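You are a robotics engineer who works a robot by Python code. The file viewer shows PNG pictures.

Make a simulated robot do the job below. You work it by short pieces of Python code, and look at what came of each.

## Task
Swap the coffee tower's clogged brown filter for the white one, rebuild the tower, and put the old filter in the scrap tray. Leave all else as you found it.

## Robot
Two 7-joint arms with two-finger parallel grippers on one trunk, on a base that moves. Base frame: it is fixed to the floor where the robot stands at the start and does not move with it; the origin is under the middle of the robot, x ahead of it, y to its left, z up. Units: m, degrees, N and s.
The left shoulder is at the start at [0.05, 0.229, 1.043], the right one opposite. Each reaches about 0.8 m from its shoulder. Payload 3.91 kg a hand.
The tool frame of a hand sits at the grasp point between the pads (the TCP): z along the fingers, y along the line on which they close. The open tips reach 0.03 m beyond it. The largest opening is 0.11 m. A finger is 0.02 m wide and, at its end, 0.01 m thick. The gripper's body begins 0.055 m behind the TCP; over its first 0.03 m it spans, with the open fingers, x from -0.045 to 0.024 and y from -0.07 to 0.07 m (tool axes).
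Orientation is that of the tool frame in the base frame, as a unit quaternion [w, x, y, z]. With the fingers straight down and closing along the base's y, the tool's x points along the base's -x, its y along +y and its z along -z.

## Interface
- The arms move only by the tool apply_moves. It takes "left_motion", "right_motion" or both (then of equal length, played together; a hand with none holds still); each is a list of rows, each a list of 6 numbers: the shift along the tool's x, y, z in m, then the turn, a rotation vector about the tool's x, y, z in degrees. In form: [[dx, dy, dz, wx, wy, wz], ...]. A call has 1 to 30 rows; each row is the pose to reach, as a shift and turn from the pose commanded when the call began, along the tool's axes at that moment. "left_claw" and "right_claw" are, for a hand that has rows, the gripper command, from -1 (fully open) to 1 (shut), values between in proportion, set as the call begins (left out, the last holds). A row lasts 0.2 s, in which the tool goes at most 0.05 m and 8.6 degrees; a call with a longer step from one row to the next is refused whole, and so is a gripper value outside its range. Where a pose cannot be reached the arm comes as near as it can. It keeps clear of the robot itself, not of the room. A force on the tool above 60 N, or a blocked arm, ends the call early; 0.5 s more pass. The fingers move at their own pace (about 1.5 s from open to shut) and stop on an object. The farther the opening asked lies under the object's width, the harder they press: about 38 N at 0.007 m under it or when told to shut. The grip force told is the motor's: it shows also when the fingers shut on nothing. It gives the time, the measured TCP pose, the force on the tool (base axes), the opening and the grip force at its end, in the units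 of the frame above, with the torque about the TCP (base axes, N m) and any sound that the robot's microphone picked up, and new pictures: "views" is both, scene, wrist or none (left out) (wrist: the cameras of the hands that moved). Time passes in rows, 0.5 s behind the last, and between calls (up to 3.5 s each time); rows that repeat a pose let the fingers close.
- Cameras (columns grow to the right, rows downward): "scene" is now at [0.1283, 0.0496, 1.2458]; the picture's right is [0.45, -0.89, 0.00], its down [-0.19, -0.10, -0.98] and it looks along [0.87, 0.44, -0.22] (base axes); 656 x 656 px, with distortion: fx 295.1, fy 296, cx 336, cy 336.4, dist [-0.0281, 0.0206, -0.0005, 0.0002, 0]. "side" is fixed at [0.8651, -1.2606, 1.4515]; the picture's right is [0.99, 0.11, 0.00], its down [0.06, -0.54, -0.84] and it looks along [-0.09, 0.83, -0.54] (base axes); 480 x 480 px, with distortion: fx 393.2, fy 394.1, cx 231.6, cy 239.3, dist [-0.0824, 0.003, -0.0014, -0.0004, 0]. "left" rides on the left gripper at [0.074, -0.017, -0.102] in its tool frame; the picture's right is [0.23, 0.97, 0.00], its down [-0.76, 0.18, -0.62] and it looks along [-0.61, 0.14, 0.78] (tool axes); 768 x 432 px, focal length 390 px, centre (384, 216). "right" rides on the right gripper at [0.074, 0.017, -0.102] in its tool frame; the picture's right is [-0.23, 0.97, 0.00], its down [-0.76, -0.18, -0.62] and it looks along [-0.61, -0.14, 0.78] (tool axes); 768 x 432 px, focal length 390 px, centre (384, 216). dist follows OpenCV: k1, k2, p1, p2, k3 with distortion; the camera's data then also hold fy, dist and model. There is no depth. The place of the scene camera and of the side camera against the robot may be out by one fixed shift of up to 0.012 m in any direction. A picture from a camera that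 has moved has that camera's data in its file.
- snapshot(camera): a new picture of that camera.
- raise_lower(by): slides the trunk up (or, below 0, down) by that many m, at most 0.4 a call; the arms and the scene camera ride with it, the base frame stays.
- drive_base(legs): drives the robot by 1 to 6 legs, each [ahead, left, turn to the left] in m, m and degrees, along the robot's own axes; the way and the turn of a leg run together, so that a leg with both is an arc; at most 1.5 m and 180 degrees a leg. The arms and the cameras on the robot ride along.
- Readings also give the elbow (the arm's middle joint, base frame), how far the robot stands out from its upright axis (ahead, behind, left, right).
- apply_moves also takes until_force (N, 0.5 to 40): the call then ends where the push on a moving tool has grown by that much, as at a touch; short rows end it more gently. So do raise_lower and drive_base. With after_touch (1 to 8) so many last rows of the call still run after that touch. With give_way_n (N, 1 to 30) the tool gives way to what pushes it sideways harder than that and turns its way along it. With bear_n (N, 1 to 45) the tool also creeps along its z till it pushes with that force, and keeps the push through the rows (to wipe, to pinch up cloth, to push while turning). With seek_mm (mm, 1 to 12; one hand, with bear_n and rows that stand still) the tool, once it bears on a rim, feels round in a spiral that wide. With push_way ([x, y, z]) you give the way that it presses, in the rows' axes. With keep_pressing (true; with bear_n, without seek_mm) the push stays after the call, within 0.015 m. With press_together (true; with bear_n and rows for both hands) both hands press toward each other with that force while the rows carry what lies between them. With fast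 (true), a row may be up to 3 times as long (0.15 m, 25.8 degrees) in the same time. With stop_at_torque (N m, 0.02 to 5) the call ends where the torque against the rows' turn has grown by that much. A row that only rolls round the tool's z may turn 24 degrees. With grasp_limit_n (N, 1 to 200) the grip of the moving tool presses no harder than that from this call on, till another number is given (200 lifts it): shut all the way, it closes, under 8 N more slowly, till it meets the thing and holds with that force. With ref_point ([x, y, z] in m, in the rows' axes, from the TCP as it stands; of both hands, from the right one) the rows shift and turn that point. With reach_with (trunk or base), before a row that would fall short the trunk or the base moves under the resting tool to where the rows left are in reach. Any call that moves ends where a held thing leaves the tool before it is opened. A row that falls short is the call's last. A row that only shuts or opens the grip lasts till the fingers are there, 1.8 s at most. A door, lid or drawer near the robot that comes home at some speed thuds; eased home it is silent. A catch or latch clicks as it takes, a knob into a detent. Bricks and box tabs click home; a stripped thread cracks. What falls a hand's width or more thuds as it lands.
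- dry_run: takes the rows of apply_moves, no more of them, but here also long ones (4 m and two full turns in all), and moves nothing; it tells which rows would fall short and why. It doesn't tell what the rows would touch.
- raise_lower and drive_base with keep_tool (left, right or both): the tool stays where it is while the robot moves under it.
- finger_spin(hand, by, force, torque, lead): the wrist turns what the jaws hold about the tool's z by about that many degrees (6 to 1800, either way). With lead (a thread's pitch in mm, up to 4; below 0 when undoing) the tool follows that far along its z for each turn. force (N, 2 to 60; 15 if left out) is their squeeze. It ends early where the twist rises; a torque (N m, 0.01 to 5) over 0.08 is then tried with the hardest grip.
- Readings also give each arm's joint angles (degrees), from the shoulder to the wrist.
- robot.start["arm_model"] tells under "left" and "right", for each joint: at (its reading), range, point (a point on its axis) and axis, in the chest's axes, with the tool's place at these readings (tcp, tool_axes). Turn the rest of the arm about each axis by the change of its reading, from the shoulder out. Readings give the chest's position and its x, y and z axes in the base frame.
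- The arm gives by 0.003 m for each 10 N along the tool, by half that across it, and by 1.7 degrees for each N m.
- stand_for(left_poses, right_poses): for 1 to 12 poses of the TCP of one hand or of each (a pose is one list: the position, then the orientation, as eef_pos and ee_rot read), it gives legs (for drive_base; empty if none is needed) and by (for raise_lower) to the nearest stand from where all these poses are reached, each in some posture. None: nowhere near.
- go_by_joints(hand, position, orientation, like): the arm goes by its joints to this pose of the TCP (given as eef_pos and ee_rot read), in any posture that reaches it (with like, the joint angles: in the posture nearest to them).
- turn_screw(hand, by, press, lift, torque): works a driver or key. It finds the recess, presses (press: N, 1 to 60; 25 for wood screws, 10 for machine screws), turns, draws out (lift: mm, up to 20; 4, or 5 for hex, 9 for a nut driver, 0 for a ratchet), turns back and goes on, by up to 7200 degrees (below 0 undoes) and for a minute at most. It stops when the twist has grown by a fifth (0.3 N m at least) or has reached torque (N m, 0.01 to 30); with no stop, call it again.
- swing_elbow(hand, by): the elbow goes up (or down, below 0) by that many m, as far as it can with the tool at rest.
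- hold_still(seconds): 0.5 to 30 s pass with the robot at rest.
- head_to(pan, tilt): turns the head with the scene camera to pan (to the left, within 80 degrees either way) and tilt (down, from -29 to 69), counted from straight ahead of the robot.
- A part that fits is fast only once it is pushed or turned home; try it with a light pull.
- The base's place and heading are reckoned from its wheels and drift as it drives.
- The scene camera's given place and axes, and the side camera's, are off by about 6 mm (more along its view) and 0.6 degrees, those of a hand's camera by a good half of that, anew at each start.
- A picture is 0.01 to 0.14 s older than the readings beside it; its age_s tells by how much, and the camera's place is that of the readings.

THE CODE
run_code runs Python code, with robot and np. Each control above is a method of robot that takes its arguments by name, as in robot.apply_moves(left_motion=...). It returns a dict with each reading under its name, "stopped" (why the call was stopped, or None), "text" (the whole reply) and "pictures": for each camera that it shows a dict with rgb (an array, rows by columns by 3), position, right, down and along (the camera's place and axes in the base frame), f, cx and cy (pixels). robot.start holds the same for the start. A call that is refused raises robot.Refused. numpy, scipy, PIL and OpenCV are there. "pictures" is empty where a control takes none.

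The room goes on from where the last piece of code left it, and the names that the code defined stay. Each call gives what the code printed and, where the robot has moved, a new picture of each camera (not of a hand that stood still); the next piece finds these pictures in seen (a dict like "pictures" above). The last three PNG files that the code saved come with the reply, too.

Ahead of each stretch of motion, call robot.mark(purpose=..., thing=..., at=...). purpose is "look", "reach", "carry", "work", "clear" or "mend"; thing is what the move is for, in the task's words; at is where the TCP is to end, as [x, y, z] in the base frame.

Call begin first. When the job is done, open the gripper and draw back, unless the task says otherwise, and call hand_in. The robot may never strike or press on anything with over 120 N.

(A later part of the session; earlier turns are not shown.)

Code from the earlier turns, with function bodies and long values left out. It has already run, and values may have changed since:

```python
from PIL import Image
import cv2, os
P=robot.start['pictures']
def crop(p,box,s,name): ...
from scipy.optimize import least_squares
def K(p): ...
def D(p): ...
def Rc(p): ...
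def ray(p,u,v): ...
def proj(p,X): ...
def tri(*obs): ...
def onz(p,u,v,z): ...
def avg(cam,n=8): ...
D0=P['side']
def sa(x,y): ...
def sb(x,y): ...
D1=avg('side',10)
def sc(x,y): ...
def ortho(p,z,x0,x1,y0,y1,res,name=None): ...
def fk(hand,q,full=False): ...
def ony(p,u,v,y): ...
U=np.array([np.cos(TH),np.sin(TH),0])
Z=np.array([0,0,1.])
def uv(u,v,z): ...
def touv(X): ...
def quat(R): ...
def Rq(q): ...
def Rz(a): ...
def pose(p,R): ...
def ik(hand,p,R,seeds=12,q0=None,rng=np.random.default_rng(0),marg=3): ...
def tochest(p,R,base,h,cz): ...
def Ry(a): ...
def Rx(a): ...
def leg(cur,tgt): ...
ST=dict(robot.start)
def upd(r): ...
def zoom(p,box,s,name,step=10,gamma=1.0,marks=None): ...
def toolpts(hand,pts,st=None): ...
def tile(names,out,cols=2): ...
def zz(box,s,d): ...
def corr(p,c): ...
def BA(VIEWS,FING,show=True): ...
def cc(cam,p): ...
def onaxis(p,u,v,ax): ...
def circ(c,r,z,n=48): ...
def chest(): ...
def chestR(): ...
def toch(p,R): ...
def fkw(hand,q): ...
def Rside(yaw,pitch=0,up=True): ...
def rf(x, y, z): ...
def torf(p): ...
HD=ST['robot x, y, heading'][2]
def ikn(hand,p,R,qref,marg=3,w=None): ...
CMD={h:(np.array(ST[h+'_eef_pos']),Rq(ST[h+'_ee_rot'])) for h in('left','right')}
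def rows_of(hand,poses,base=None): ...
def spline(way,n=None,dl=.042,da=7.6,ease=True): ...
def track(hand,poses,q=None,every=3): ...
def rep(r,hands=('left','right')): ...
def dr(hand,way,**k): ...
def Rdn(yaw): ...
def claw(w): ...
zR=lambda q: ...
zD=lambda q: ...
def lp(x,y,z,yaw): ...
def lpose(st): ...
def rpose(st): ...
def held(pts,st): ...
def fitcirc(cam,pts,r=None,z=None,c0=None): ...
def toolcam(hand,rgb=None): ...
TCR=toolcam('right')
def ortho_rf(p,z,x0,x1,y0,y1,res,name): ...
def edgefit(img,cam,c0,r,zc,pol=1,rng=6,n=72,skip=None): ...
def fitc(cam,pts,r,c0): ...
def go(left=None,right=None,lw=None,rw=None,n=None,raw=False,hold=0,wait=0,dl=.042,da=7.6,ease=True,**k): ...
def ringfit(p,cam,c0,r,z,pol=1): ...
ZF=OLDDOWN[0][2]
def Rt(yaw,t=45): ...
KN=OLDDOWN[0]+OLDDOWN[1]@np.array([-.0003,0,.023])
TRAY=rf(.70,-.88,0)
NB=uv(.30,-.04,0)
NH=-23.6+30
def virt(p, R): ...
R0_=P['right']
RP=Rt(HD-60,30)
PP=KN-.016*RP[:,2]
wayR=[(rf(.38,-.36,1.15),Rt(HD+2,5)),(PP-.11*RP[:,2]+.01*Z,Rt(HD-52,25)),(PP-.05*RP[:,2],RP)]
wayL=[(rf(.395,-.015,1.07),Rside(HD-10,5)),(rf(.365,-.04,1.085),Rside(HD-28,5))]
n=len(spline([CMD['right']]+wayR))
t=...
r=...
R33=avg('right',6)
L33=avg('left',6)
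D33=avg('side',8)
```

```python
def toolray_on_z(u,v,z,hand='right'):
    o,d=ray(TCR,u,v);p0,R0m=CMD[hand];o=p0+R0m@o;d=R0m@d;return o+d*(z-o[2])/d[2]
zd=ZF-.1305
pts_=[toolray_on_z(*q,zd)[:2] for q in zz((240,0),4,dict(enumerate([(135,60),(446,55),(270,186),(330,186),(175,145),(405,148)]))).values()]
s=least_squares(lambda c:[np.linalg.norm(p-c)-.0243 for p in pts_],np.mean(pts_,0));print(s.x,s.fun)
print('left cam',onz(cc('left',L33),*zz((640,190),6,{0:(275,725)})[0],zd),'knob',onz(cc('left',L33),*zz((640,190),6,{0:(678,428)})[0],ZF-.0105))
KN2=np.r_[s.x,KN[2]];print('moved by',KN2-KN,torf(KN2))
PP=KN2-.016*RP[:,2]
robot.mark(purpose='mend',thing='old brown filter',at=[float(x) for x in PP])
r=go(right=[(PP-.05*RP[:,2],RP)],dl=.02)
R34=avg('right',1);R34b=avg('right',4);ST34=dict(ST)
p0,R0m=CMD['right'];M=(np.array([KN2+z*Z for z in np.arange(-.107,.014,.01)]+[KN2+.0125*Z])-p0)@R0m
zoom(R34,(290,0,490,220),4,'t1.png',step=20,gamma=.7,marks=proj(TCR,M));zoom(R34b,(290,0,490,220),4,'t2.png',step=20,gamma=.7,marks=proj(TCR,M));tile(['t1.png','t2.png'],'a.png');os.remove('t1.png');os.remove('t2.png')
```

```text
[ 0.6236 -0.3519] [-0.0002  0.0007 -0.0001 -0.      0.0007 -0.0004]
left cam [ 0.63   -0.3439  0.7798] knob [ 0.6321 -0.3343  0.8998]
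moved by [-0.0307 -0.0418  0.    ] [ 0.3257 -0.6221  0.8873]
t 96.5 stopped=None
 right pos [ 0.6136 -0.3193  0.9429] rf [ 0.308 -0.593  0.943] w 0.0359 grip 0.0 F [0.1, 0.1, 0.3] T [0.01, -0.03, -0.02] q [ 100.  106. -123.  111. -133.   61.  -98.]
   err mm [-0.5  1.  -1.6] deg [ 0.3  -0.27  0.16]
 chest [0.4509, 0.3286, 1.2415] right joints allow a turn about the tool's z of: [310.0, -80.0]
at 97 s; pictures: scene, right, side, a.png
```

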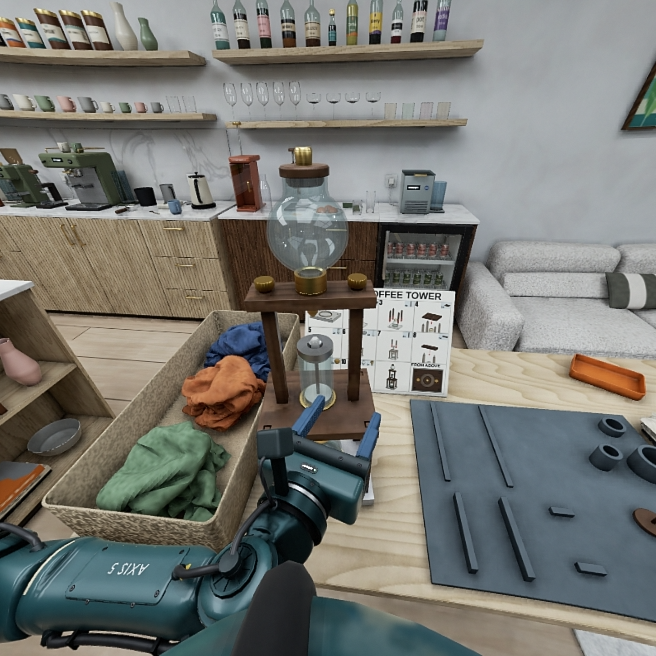

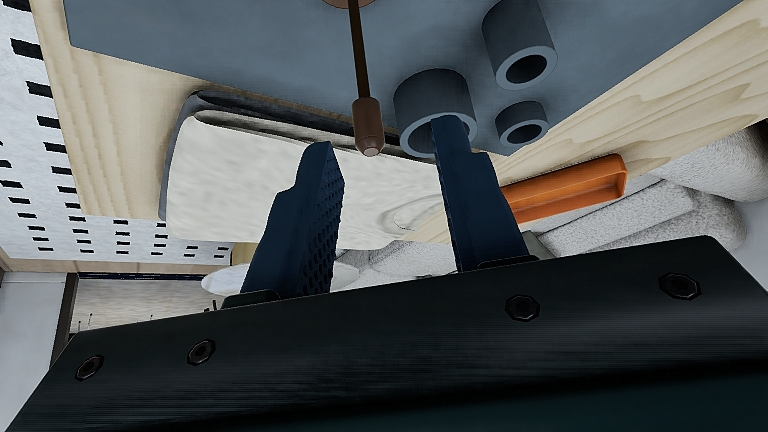

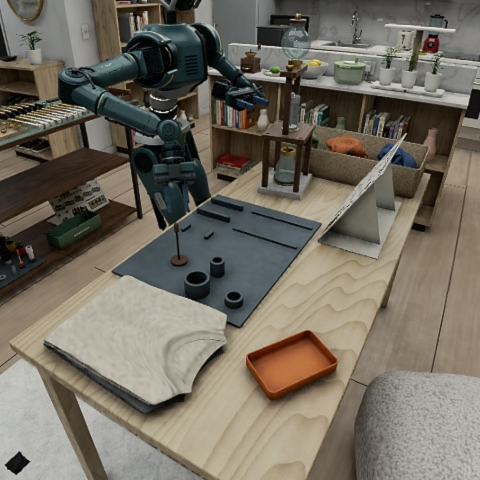

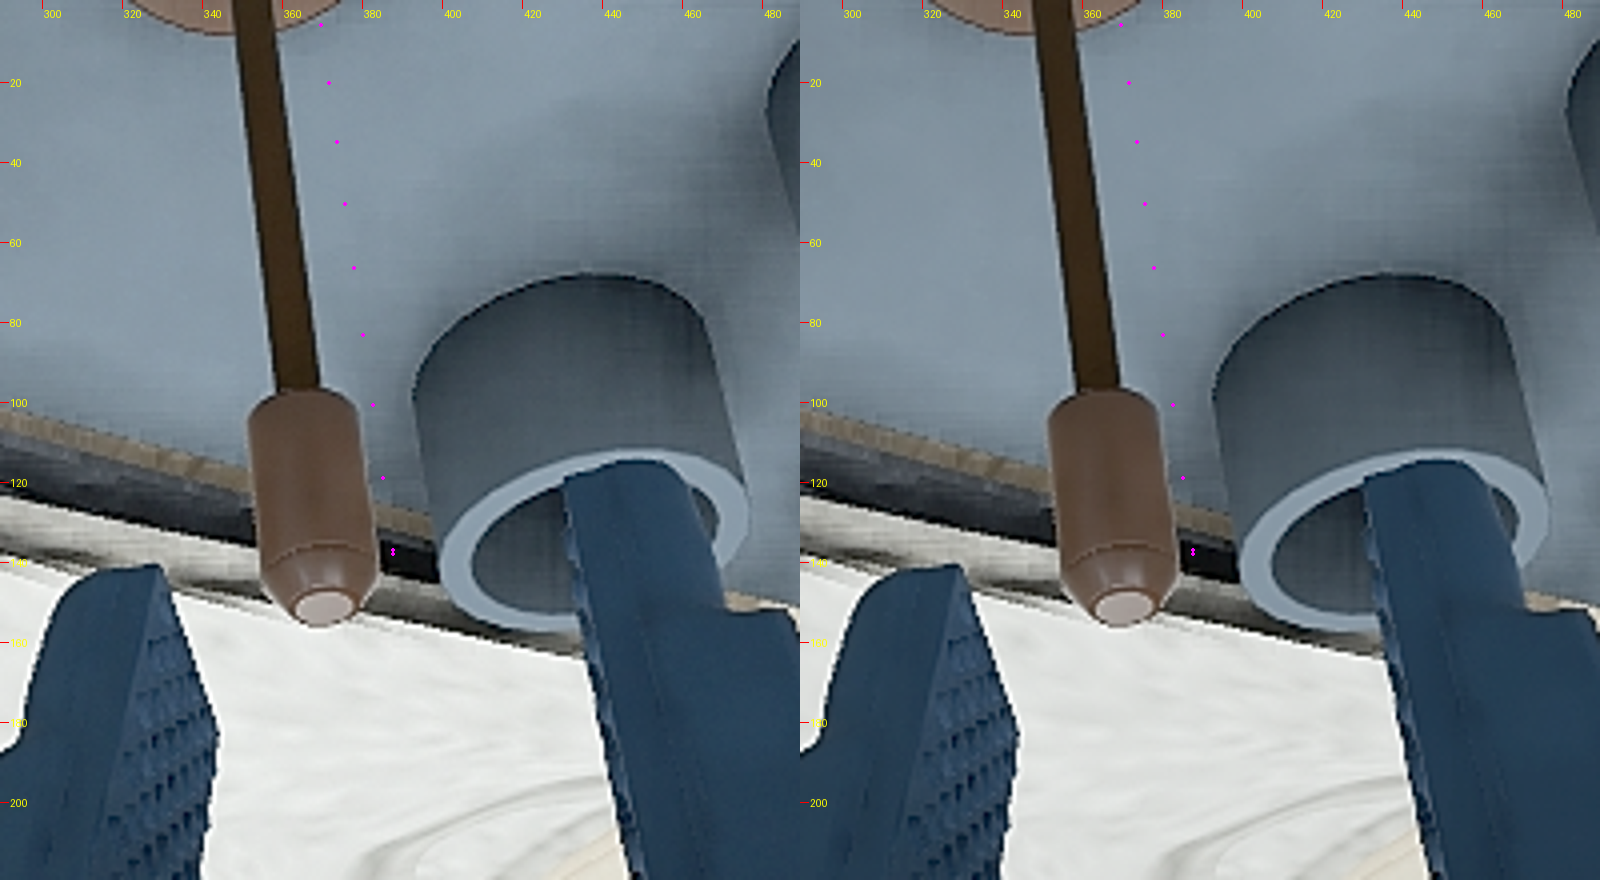

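```python
a=toolray_on_z(370.5,151.3,ZF-.0105);b=toolray_on_z(347,8.3,zd);dirc=(b-(CMD['right'][0]+CMD['right'][1]@TCR['position']))*[1,1,0];dirc/=np.linalg.norm(dirc);b=b-.0243*dirc
print(a,b)
KN3=np.r_[(a[:2]+b[:2])/2,KN[2]];print(KN3-KN2)
PP=KN3-.016*RP[:,2]
robot.mark(purpose='reach',thing='old brown filter',at=[float(x) for x in PP])
r=go(right=[(PP-.036*RP[:,2],RP),(PP,RP)],dl=.018)
R35=avg('right',4);ST35=dict(ST)
p0,R0m=CMD['right'];M=(np.array([KN3+z*Z for z in np.arange(-.107,.014,.01)]+[KN3+.0125*Z])-p0)@R0m
zoom(R35,(290,0,490,240),4,'a.png',step=20,gamma=.7,marks=proj(TCR,M))
```

```text
[ 0.6166 -0.3632  0.8998] [ 0.6128 -0.3631  0.7798]
[-0.0088 -0.0112  0.    ]
t 97.9 stopped=None
 right pos [ 0.6146 -0.3556  0.8998] rf [ 0.318 -0.628  0.9  ] w 0.0359 grip 0.0 F [0.4, -0.8, 0.1] T [-0.01, -0.04, 0.01] q [  97.  100. -129.  100. -133.   49.  -96.]
   err mm [ 2.2 -0.1 -1.4] deg [ 0.3  -0.27  0.16]
 chest [0.451, 0.3286, 1.2415] right joints allow a turn about the tool's z of: [270.0, -80.0]
at 98 s; pictures: scene, right, side, a.png
```

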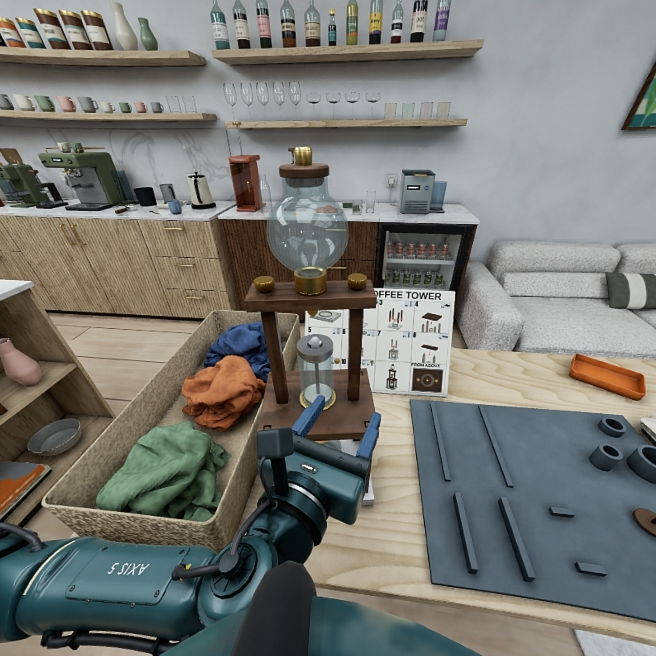

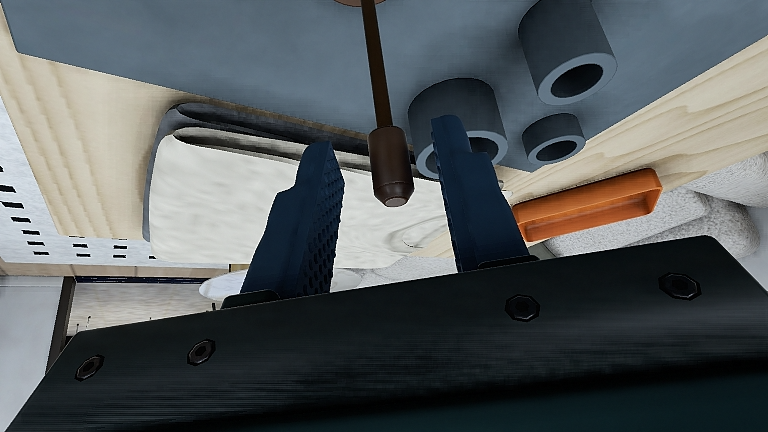

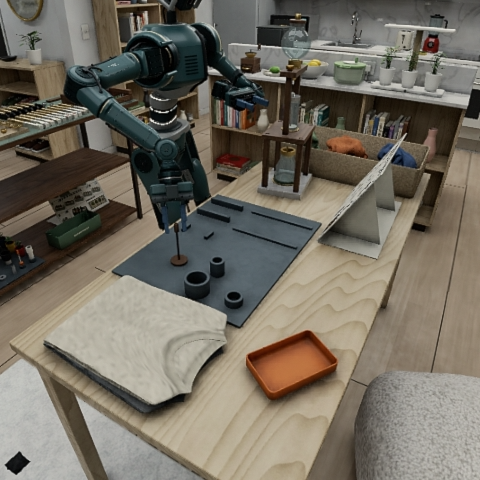

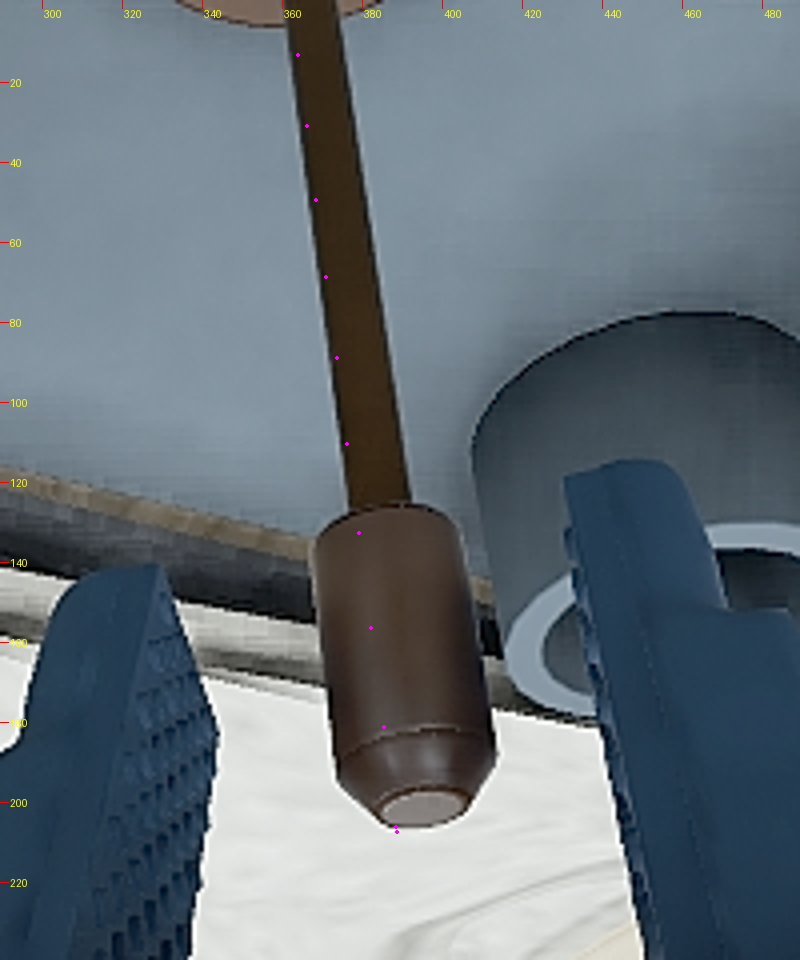

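```python
PP=PP+RP@np.array([0,.0018,0])
r=go(right=[(PP,RP)],raw=True,rw=0,grasp_limit_n=22,hold=2)
if 0.009<ST['right_gripper_width']<0.016:
    robot.mark(purpose='carry',thing='old brown filter',at=[float(x) for x in TRAY+.90*Z])
    r=go(right=[(PP+.10*Z,RP)],dl=.03)
    R36=avg('right',3);zoom(R36,(290,0,490,240),3,'a.png',step=20,gamma=.7)
NB=uv(.30,-.005,0);print(NB,leg(ST['robot x, y, heading'],(NB[0],NB[1],NH)))
```

```text
t 99.0 stopped=None
 right pos [ 0.6151 -0.354   0.8994] rf [ 0.318 -0.626  0.899] w 0.0134 grip 10.3 F [0.4, 0.2, 1.2] T [0.03, 0.01, 0.0] q [  97.  100. -129.  100. -133.   49.  -96.]
   err mm [ 0.9  1.  -1.8] deg [ 0.23 -0.22  0.04]
 chest [0.451, 0.3286, 1.2415] right joints allow a turn about the tool's z of: [270.0, -80.0]
t 100.4 stopped=None
 right pos [ 0.6137 -0.3542  1.0009] rf [ 0.317 -0.627  1.001] w 0.0127 grip 22.2 F [-0.3, -0.9, -0.4] T [0.05, 0.03, -0.01] q [  98.  108. -110.  107. -124.   66. -111.]
   err mm [-0.5  0.8 -0.3] deg [ 0.38 -0.16  0.2 ]
 chest [0.451, 0.3286, 1.2415] right joints allow a turn about the tool's z of: [310.0, -60.0]
[ 0.2729 -0.1247  0.    ] [-0.1482808247185488, -0.46627594559610086, 19.799999999999997]
at 100 s; pictures: scene, right, side, a.png
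```

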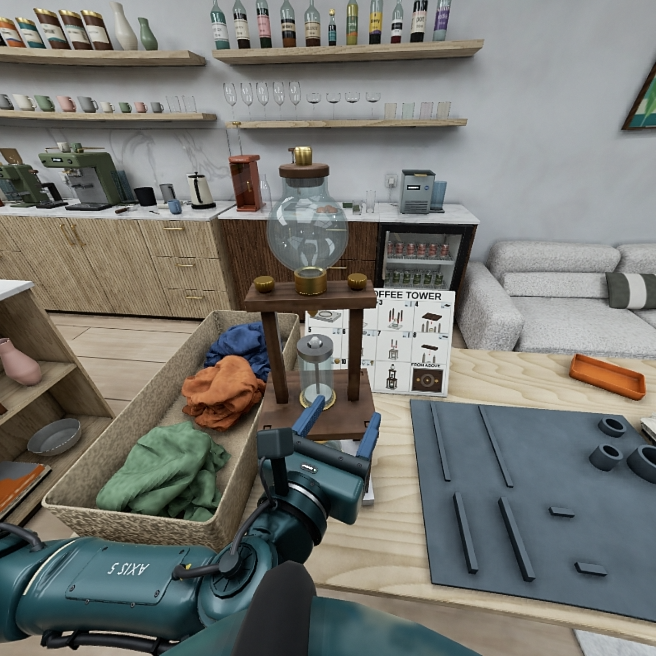

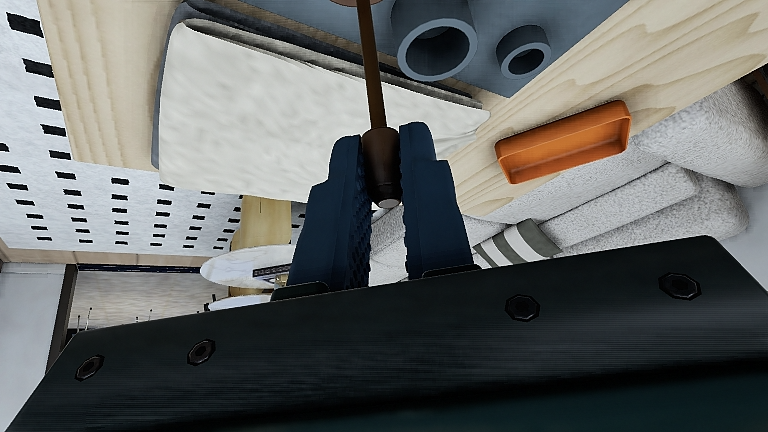

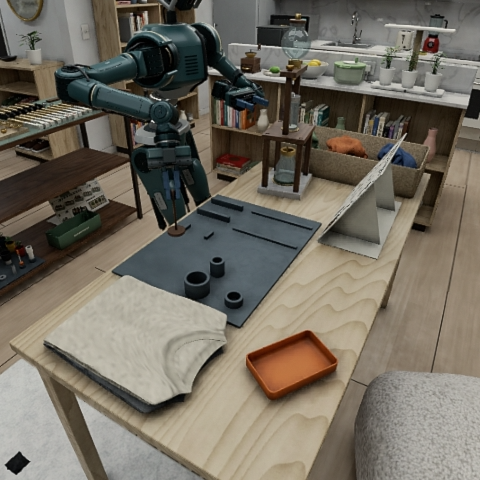

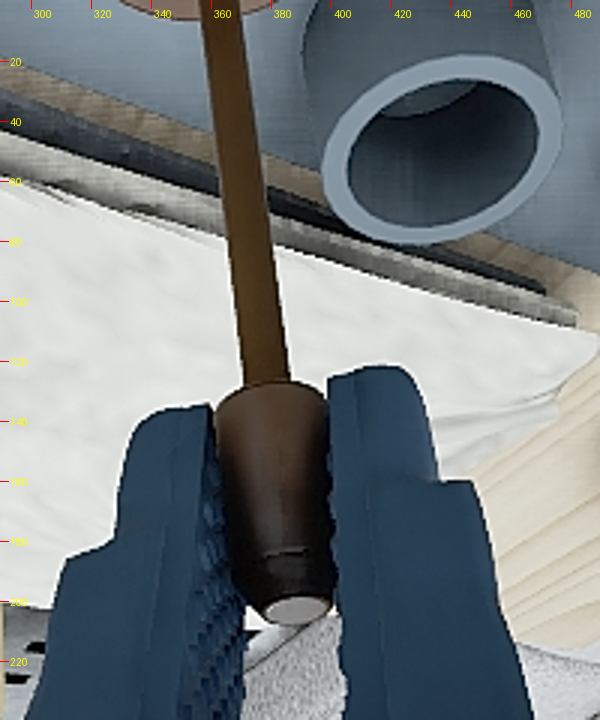

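```python
before=dict(ST);b0=ST['robot x, y, heading']
r=upd(robot.drive_base(legs=[leg(b0,(NB[0],NB[1],NH))]))
b1=ST['robot x, y, heading'];Mz=Rz(b1[2]-b0[2])
for h in('left','right'):
    p,R=CMD[h];CMD[h]=(np.r_[b1[:2],0]+Mz@(p-np.r_[b0[:2],0]),Mz@R)
rep(r);print(b1)
S37=avg('scene',8);R37=avg('right',4);D37=avg('side',6);ST37=dict(ST)
S37c=cc('scene',S37)
M=np.array([TRAY+.80*Z]);print(proj(S37c,M),proj(cc('right',R37),M))
ortho_rf(S37c,.80,.25,.85,-.85,-.25,.0007,'a.png');ortho_rf(cc('right',R37),.80,.25,.85,-.85,-.25,.0007,'b.png');print(torf(TRAY))
```

```text
t 104.9 stopped=None
 left pos [ 0.6384 -0.1276  1.084 ] rf [ 0.364 -0.039  1.084] w 0.0697 grip 0.0 F [-0.3, 0.5, -0.9] T [0.01, -0.01, -0.03] q [  43.   24.  -87.  135.  -34.  -77. -108.]
   err mm [-3.  -3.7 -1. ] deg [ 0.03 -0.14  0.19]
 right pos [ 0.6595 -0.7179  0.9997] rf [ 0.317 -0.628  1.   ] w 0.0127 grip 22.2 F [0.3, 0.1, -1.0] T [-0.01, 0.0, 0.0] q [  98.  108. -110.  107. -124.   66. -111.]
   err mm [-3.2 -4.4 -1.5] deg [ 0.31 -0.   -0.05]
 chest [0.2723, -0.1302, 1.2412] 
[0.273, -0.1271, 6.6]
[[554.0102 406.5887]] [[690.2064 -26.311 ]]
[ 0.5862 -0.6297  0.    ]
at 105 s; pictures: scene, right, left, side, a.png, b.png
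```

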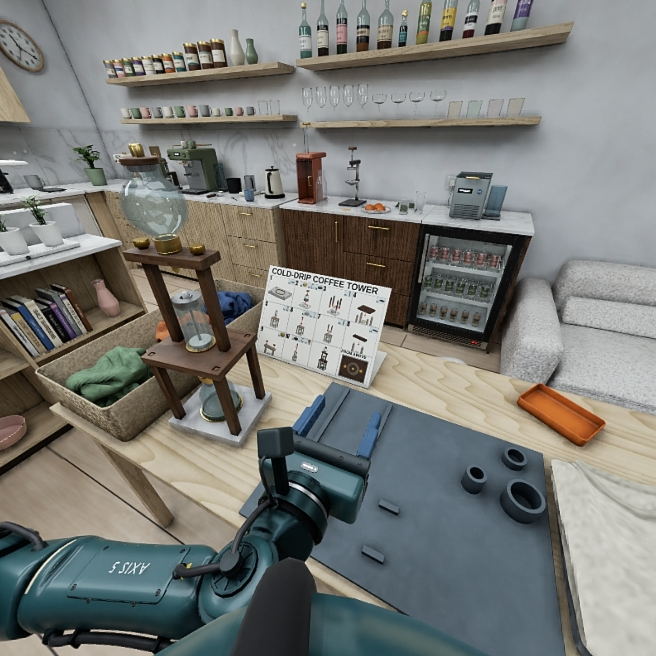

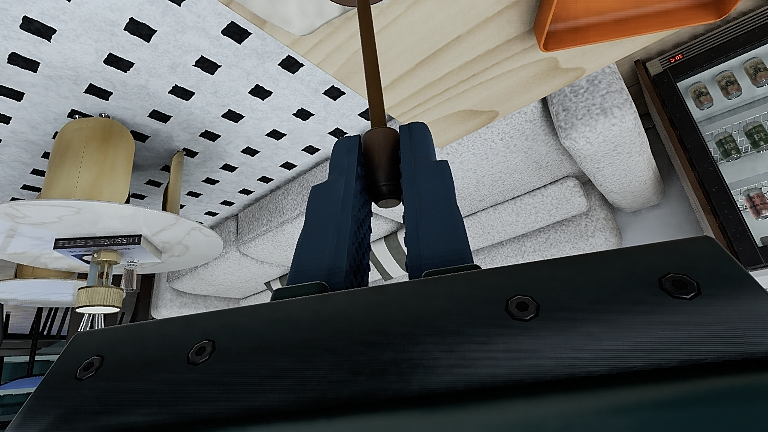

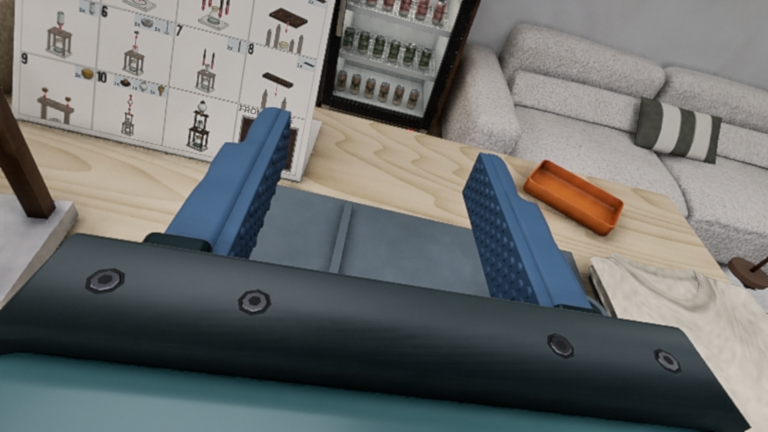

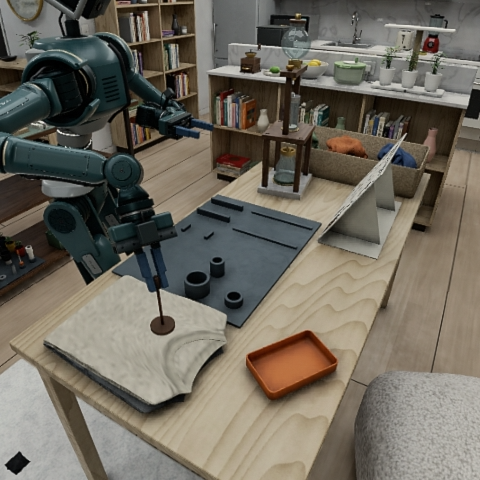

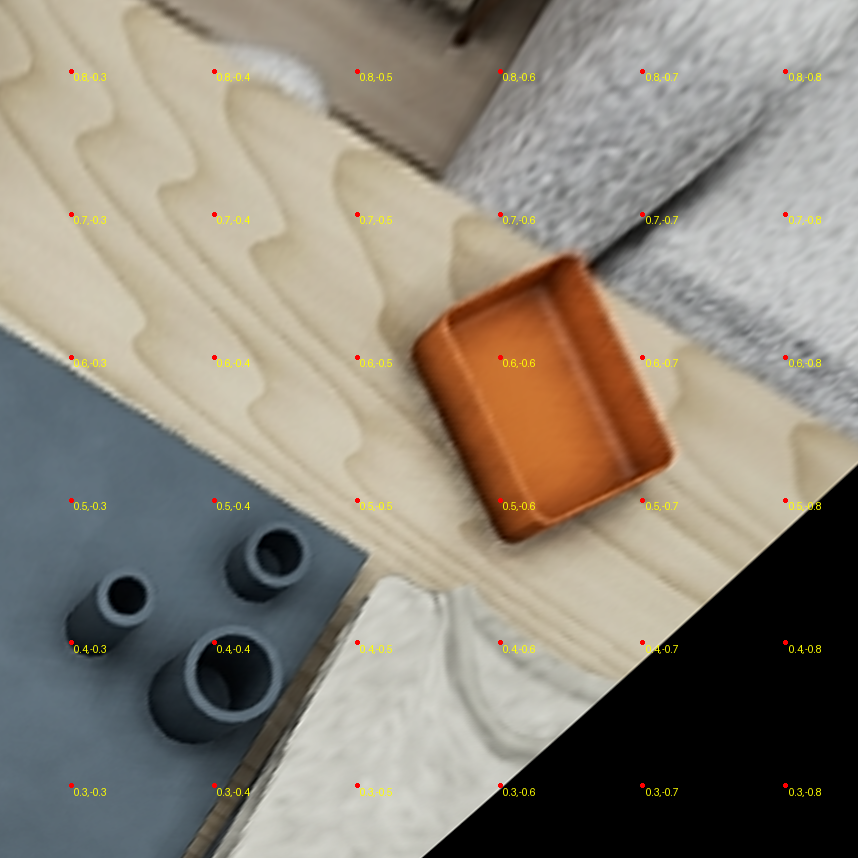

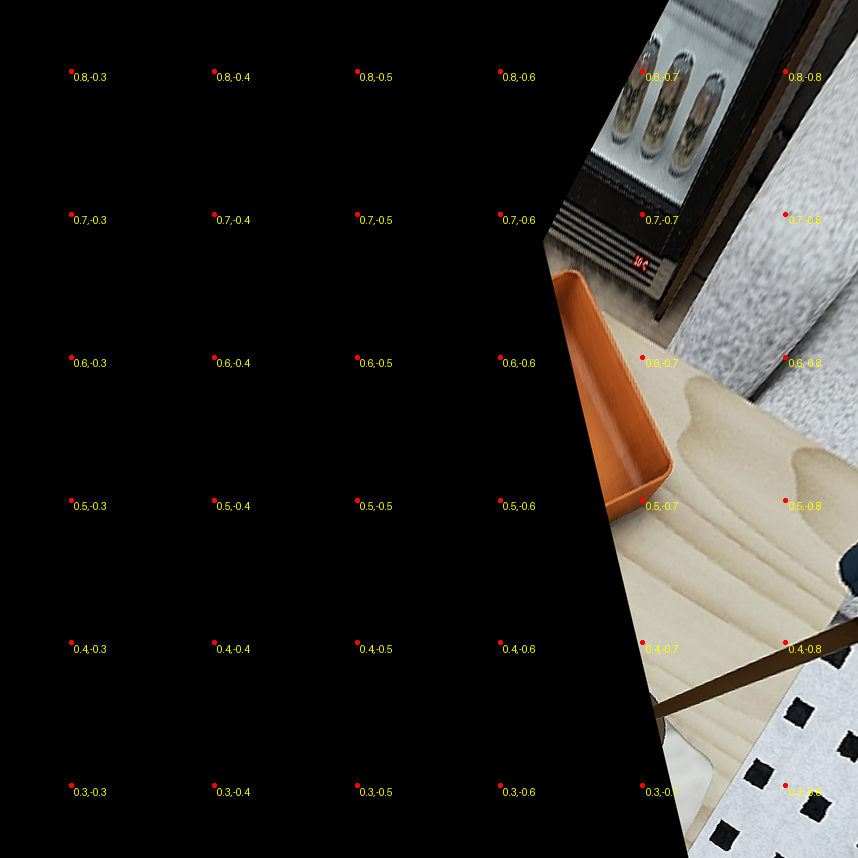

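```python
for h in('left','right'):CMD[h]=(CMD[h][0]+np.array([-.0025,-.004,0]),CMD[h][1])
HD2=ST['robot x, y, heading'][2];TR2=rf(.569,-.640,0)
RT=Rt(HD2-42,30);PT=TR2+KN[2]*Z-.016*RT[:,2]
way=[((CMD['right'][0]+PT)/2*[1,1,0]+1.0*Z,Rt(HD2-51,30)),(PT+.065*Z,RT),(PT+.014*Z,RT)]
t=robot.dry_run(right_motion=rows_of('right',spline([CMD['right']]+way+[(PT-.01*Z,RT)],dl=.035)))['text'];print(t)
if t.startswith('every'):
    robot.mark(purpose='carry',thing='old brown filter',at=[float(x) for x in PT])
    r=go(right=way,dl=.035)
    S38=avg('scene',4);D38=avg('side',4)
    zoom(S38,(490,320,656,470),5,'a.png',step=20);zoom(D38,(200,250,380,420),5,'b.png',step=20)
```

```text
every row is in reach
t 107.4 stopped=None
 right pos [ 0.9034 -0.6942  0.9141] rf [ 0.563 -0.632  0.914] w 0.0127 grip 22.1 F [0.1, -0.3, -0.4] T [0.01, 0.01, -0.02] q [  76.   56. -106.   43.  -94.   41. -142.]
   err mm [-1.2  1.7 -1.1] deg [ 0.19  0.12 -0.25]
 chest [0.2724, -0.1302, 1.2453] right joints allow a turn about the tool's z of: [310.0, -30.0]
at 107 s; pictures: scene, right, side, a.png, b.png
```

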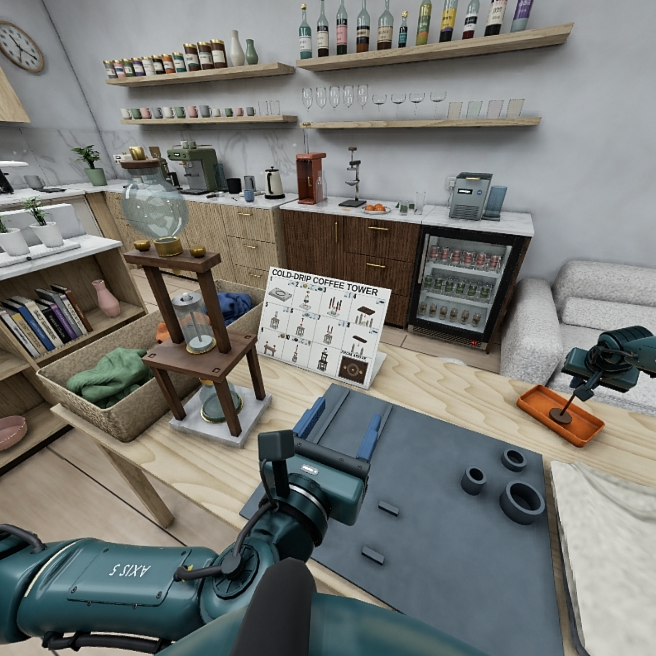

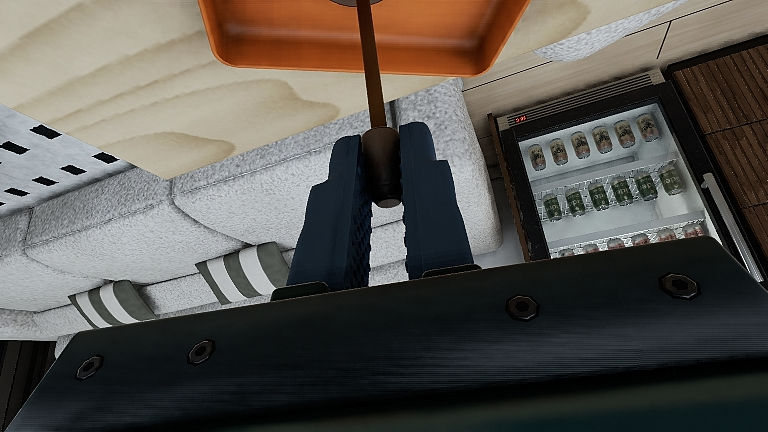

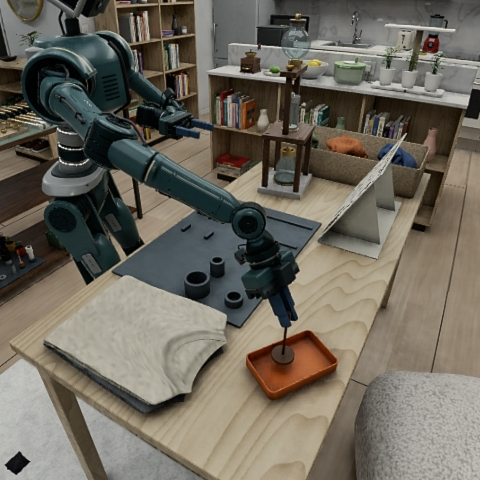

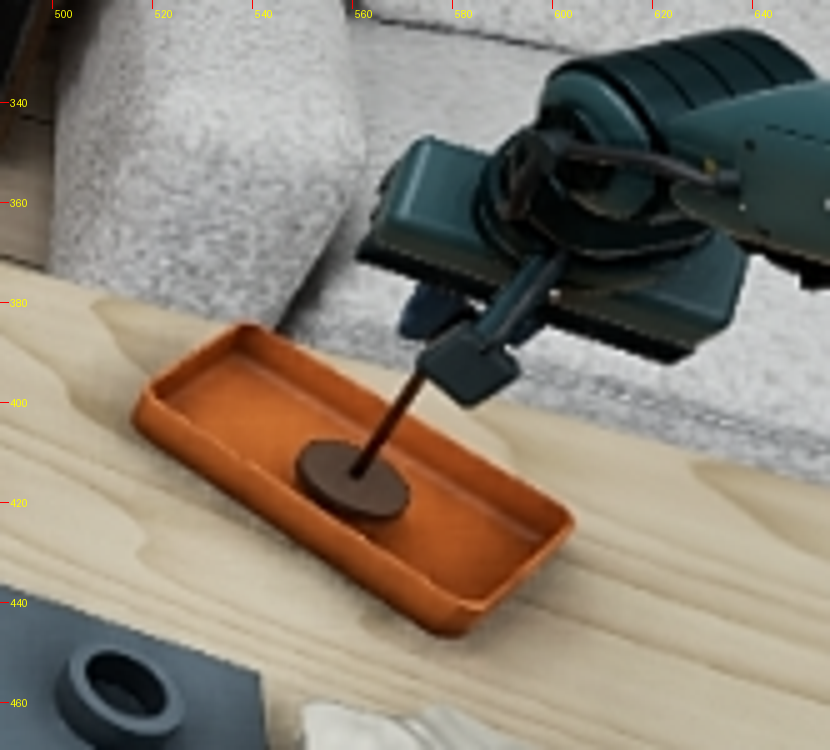

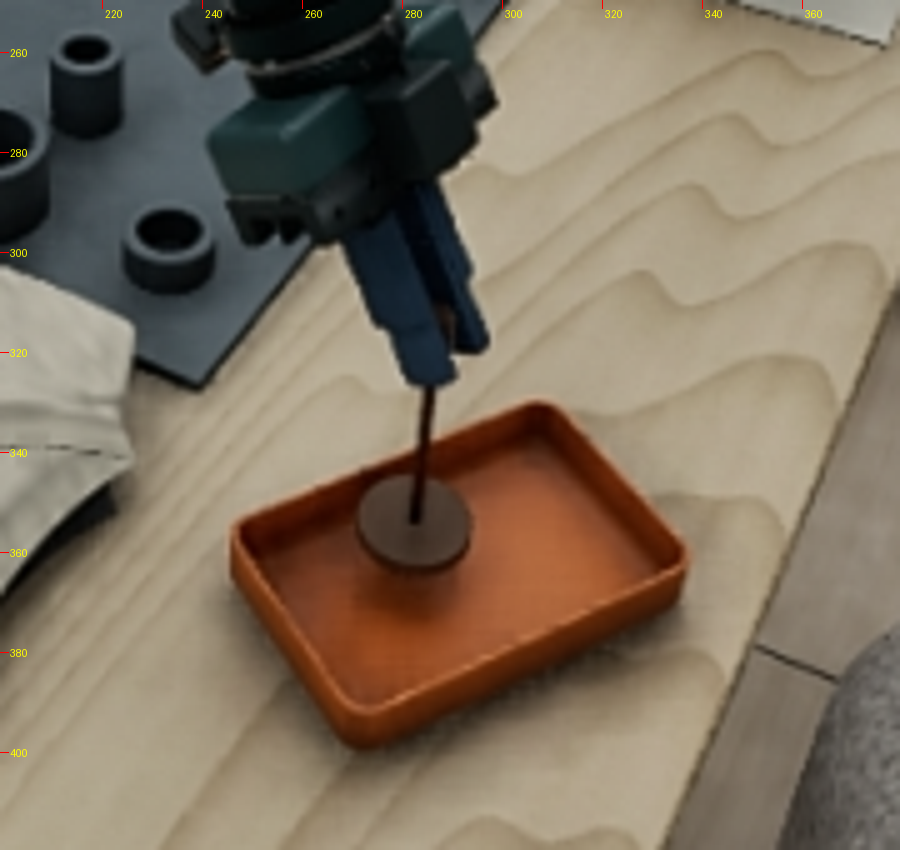

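```python
PT2=PT+.005*Rz(HD2-55)@np.array([1,0,0])
r=go(right=[(PT+(PT2-PT)*min(1,(i+1)/2)+z*Z,RT) for i,z in enumerate(np.arange(.011,-.014,-.003))],raw=True,until_force=2.5)
if r['stopped']:
    p_=CMD['right'][0];print(p_-PT2)
    end=p_-.12*RT[:,2]+.03*Z
    robot.mark(purpose='clear',thing='old brown filter',at=[float(x) for x in end])
    r=go(right=[(p_-s*RT[:,2]+u*Z,RT) for s,u in((0,0),(.008,0),(.03,.004),(.06,.012),(.095,.022),(.12,.03))],raw=True,rw=.05)
    S39=avg('scene',8);D39=avg('side',10);R39=avg('right',4)
    zoom(D39,(200,250,380,420),5,'a.png',step=20)
    zoom(S39,(100,130,290,460),3,'b.png',step=50)
    d=np.abs(D39['rgb'].astype(int)-D1['rgb']).max(2).clip(0,85).astype(np.uint8)*3
    Image.fromarray(d).resize((960,960)).save('c.png')
```

```text
t 109.6 stopped=stopped in row 9 (right hand): the force on the tool changed by as much as was asked; the commanded pose now lies on the row's line, as far along as the tool got
 right pos [ 0.9074 -0.6976  0.8964] rf [ 0.566 -0.637  0.896] w 0.0127 grip 22.6 F [-0.6, -0.2, 0.2] T [-0.02, -0.01, 0.0] q [  72.   53. -104.   35.  -90.   39. -147.]
   err mm [-0.5  2.1  0. ] deg [ 0.14  0.16 -0.  ]
 chest [0.2722, -0.1301, 1.2453] right joints allow a turn about the tool's z of: [320.0, -20.0] | stopped in row 9 (right hand): the force on the tool changed by as much as was asked; the commanded pose now lies on the row's line, as far along as the tool got
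[ 0.      0.     -0.0048]
t 111.7 stopped=None
 right pos [ 0.8567 -0.6645  1.0299] rf [ 0.52  -0.597  1.03 ] w 0.0497 grip 0.0 F [-0.4, 0.0, 0.0] T [0.03, 0.02, -0.01] q [  94.   74. -104.   76. -110.   59. -128.]
   err mm [-2.3  0.4 -0.4] deg [ 0.1   0.03 -0.03]
 chest [0.2723, -0.1302, 1.2453] right joints allow a turn about the tool's z of: [300.0, -40.0]
at 112 s; pictures: scene, right, side, a.png, b.png, c.png
```

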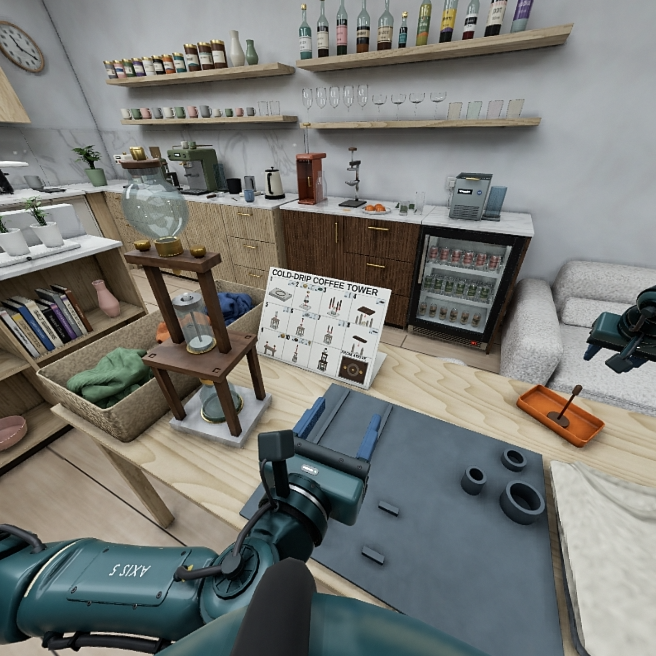

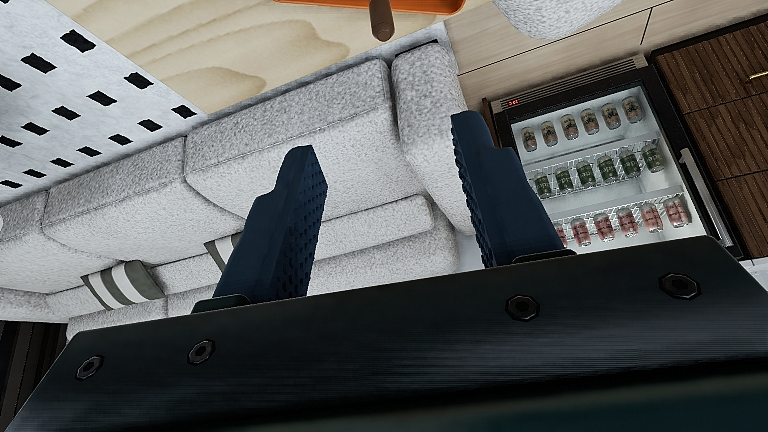

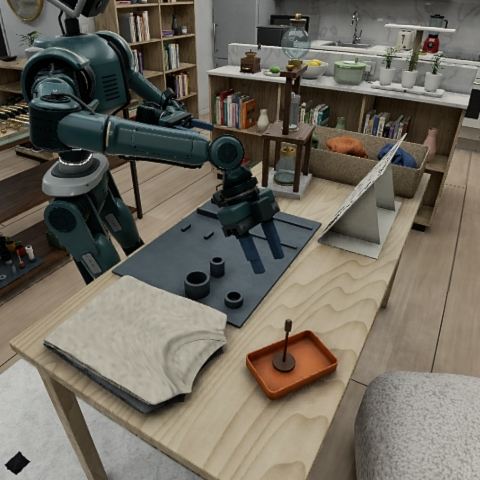

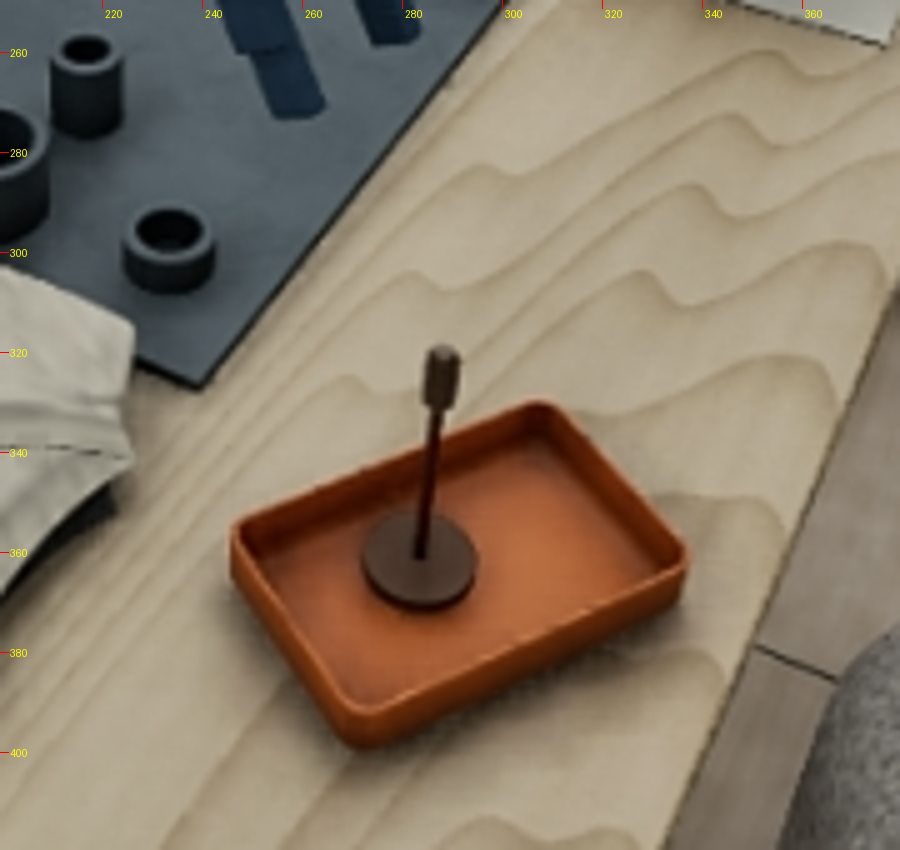

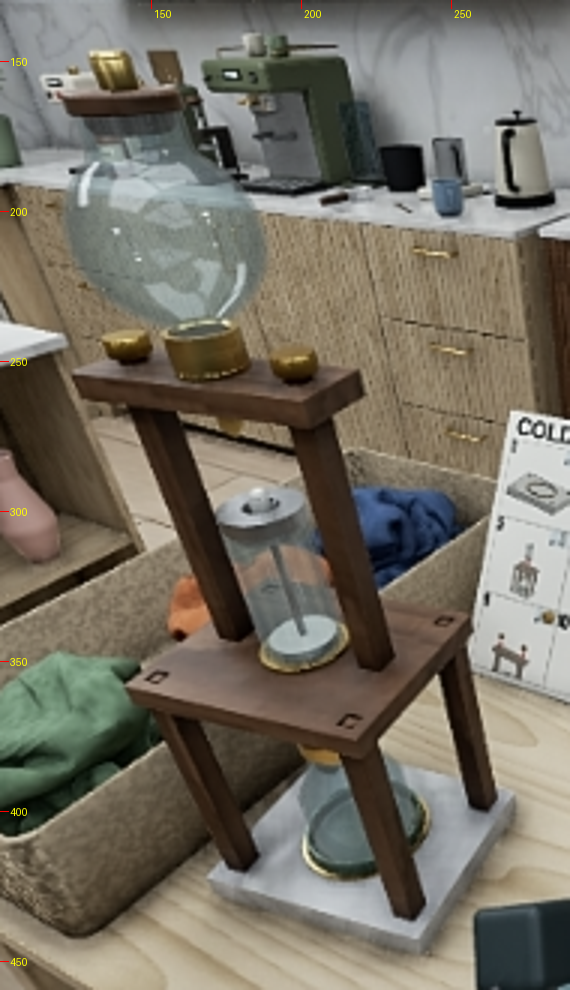

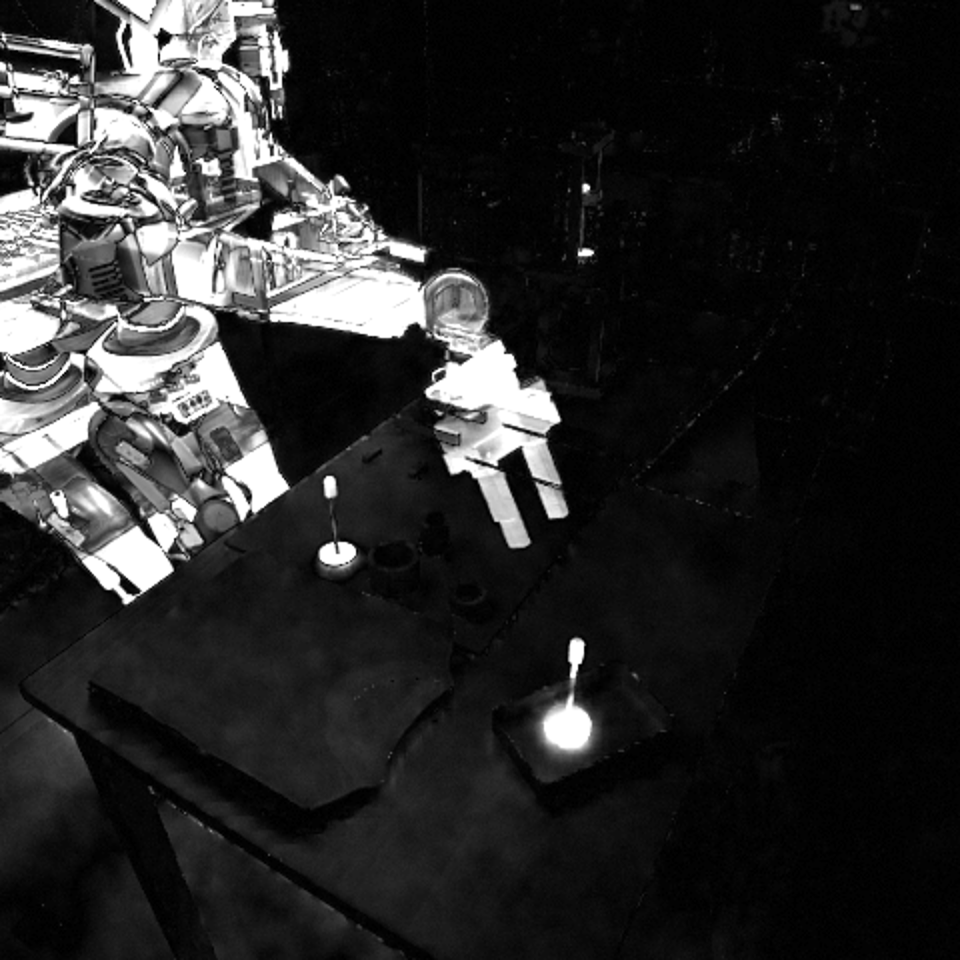

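Request:
hand_in()

```text
Handed in.
```

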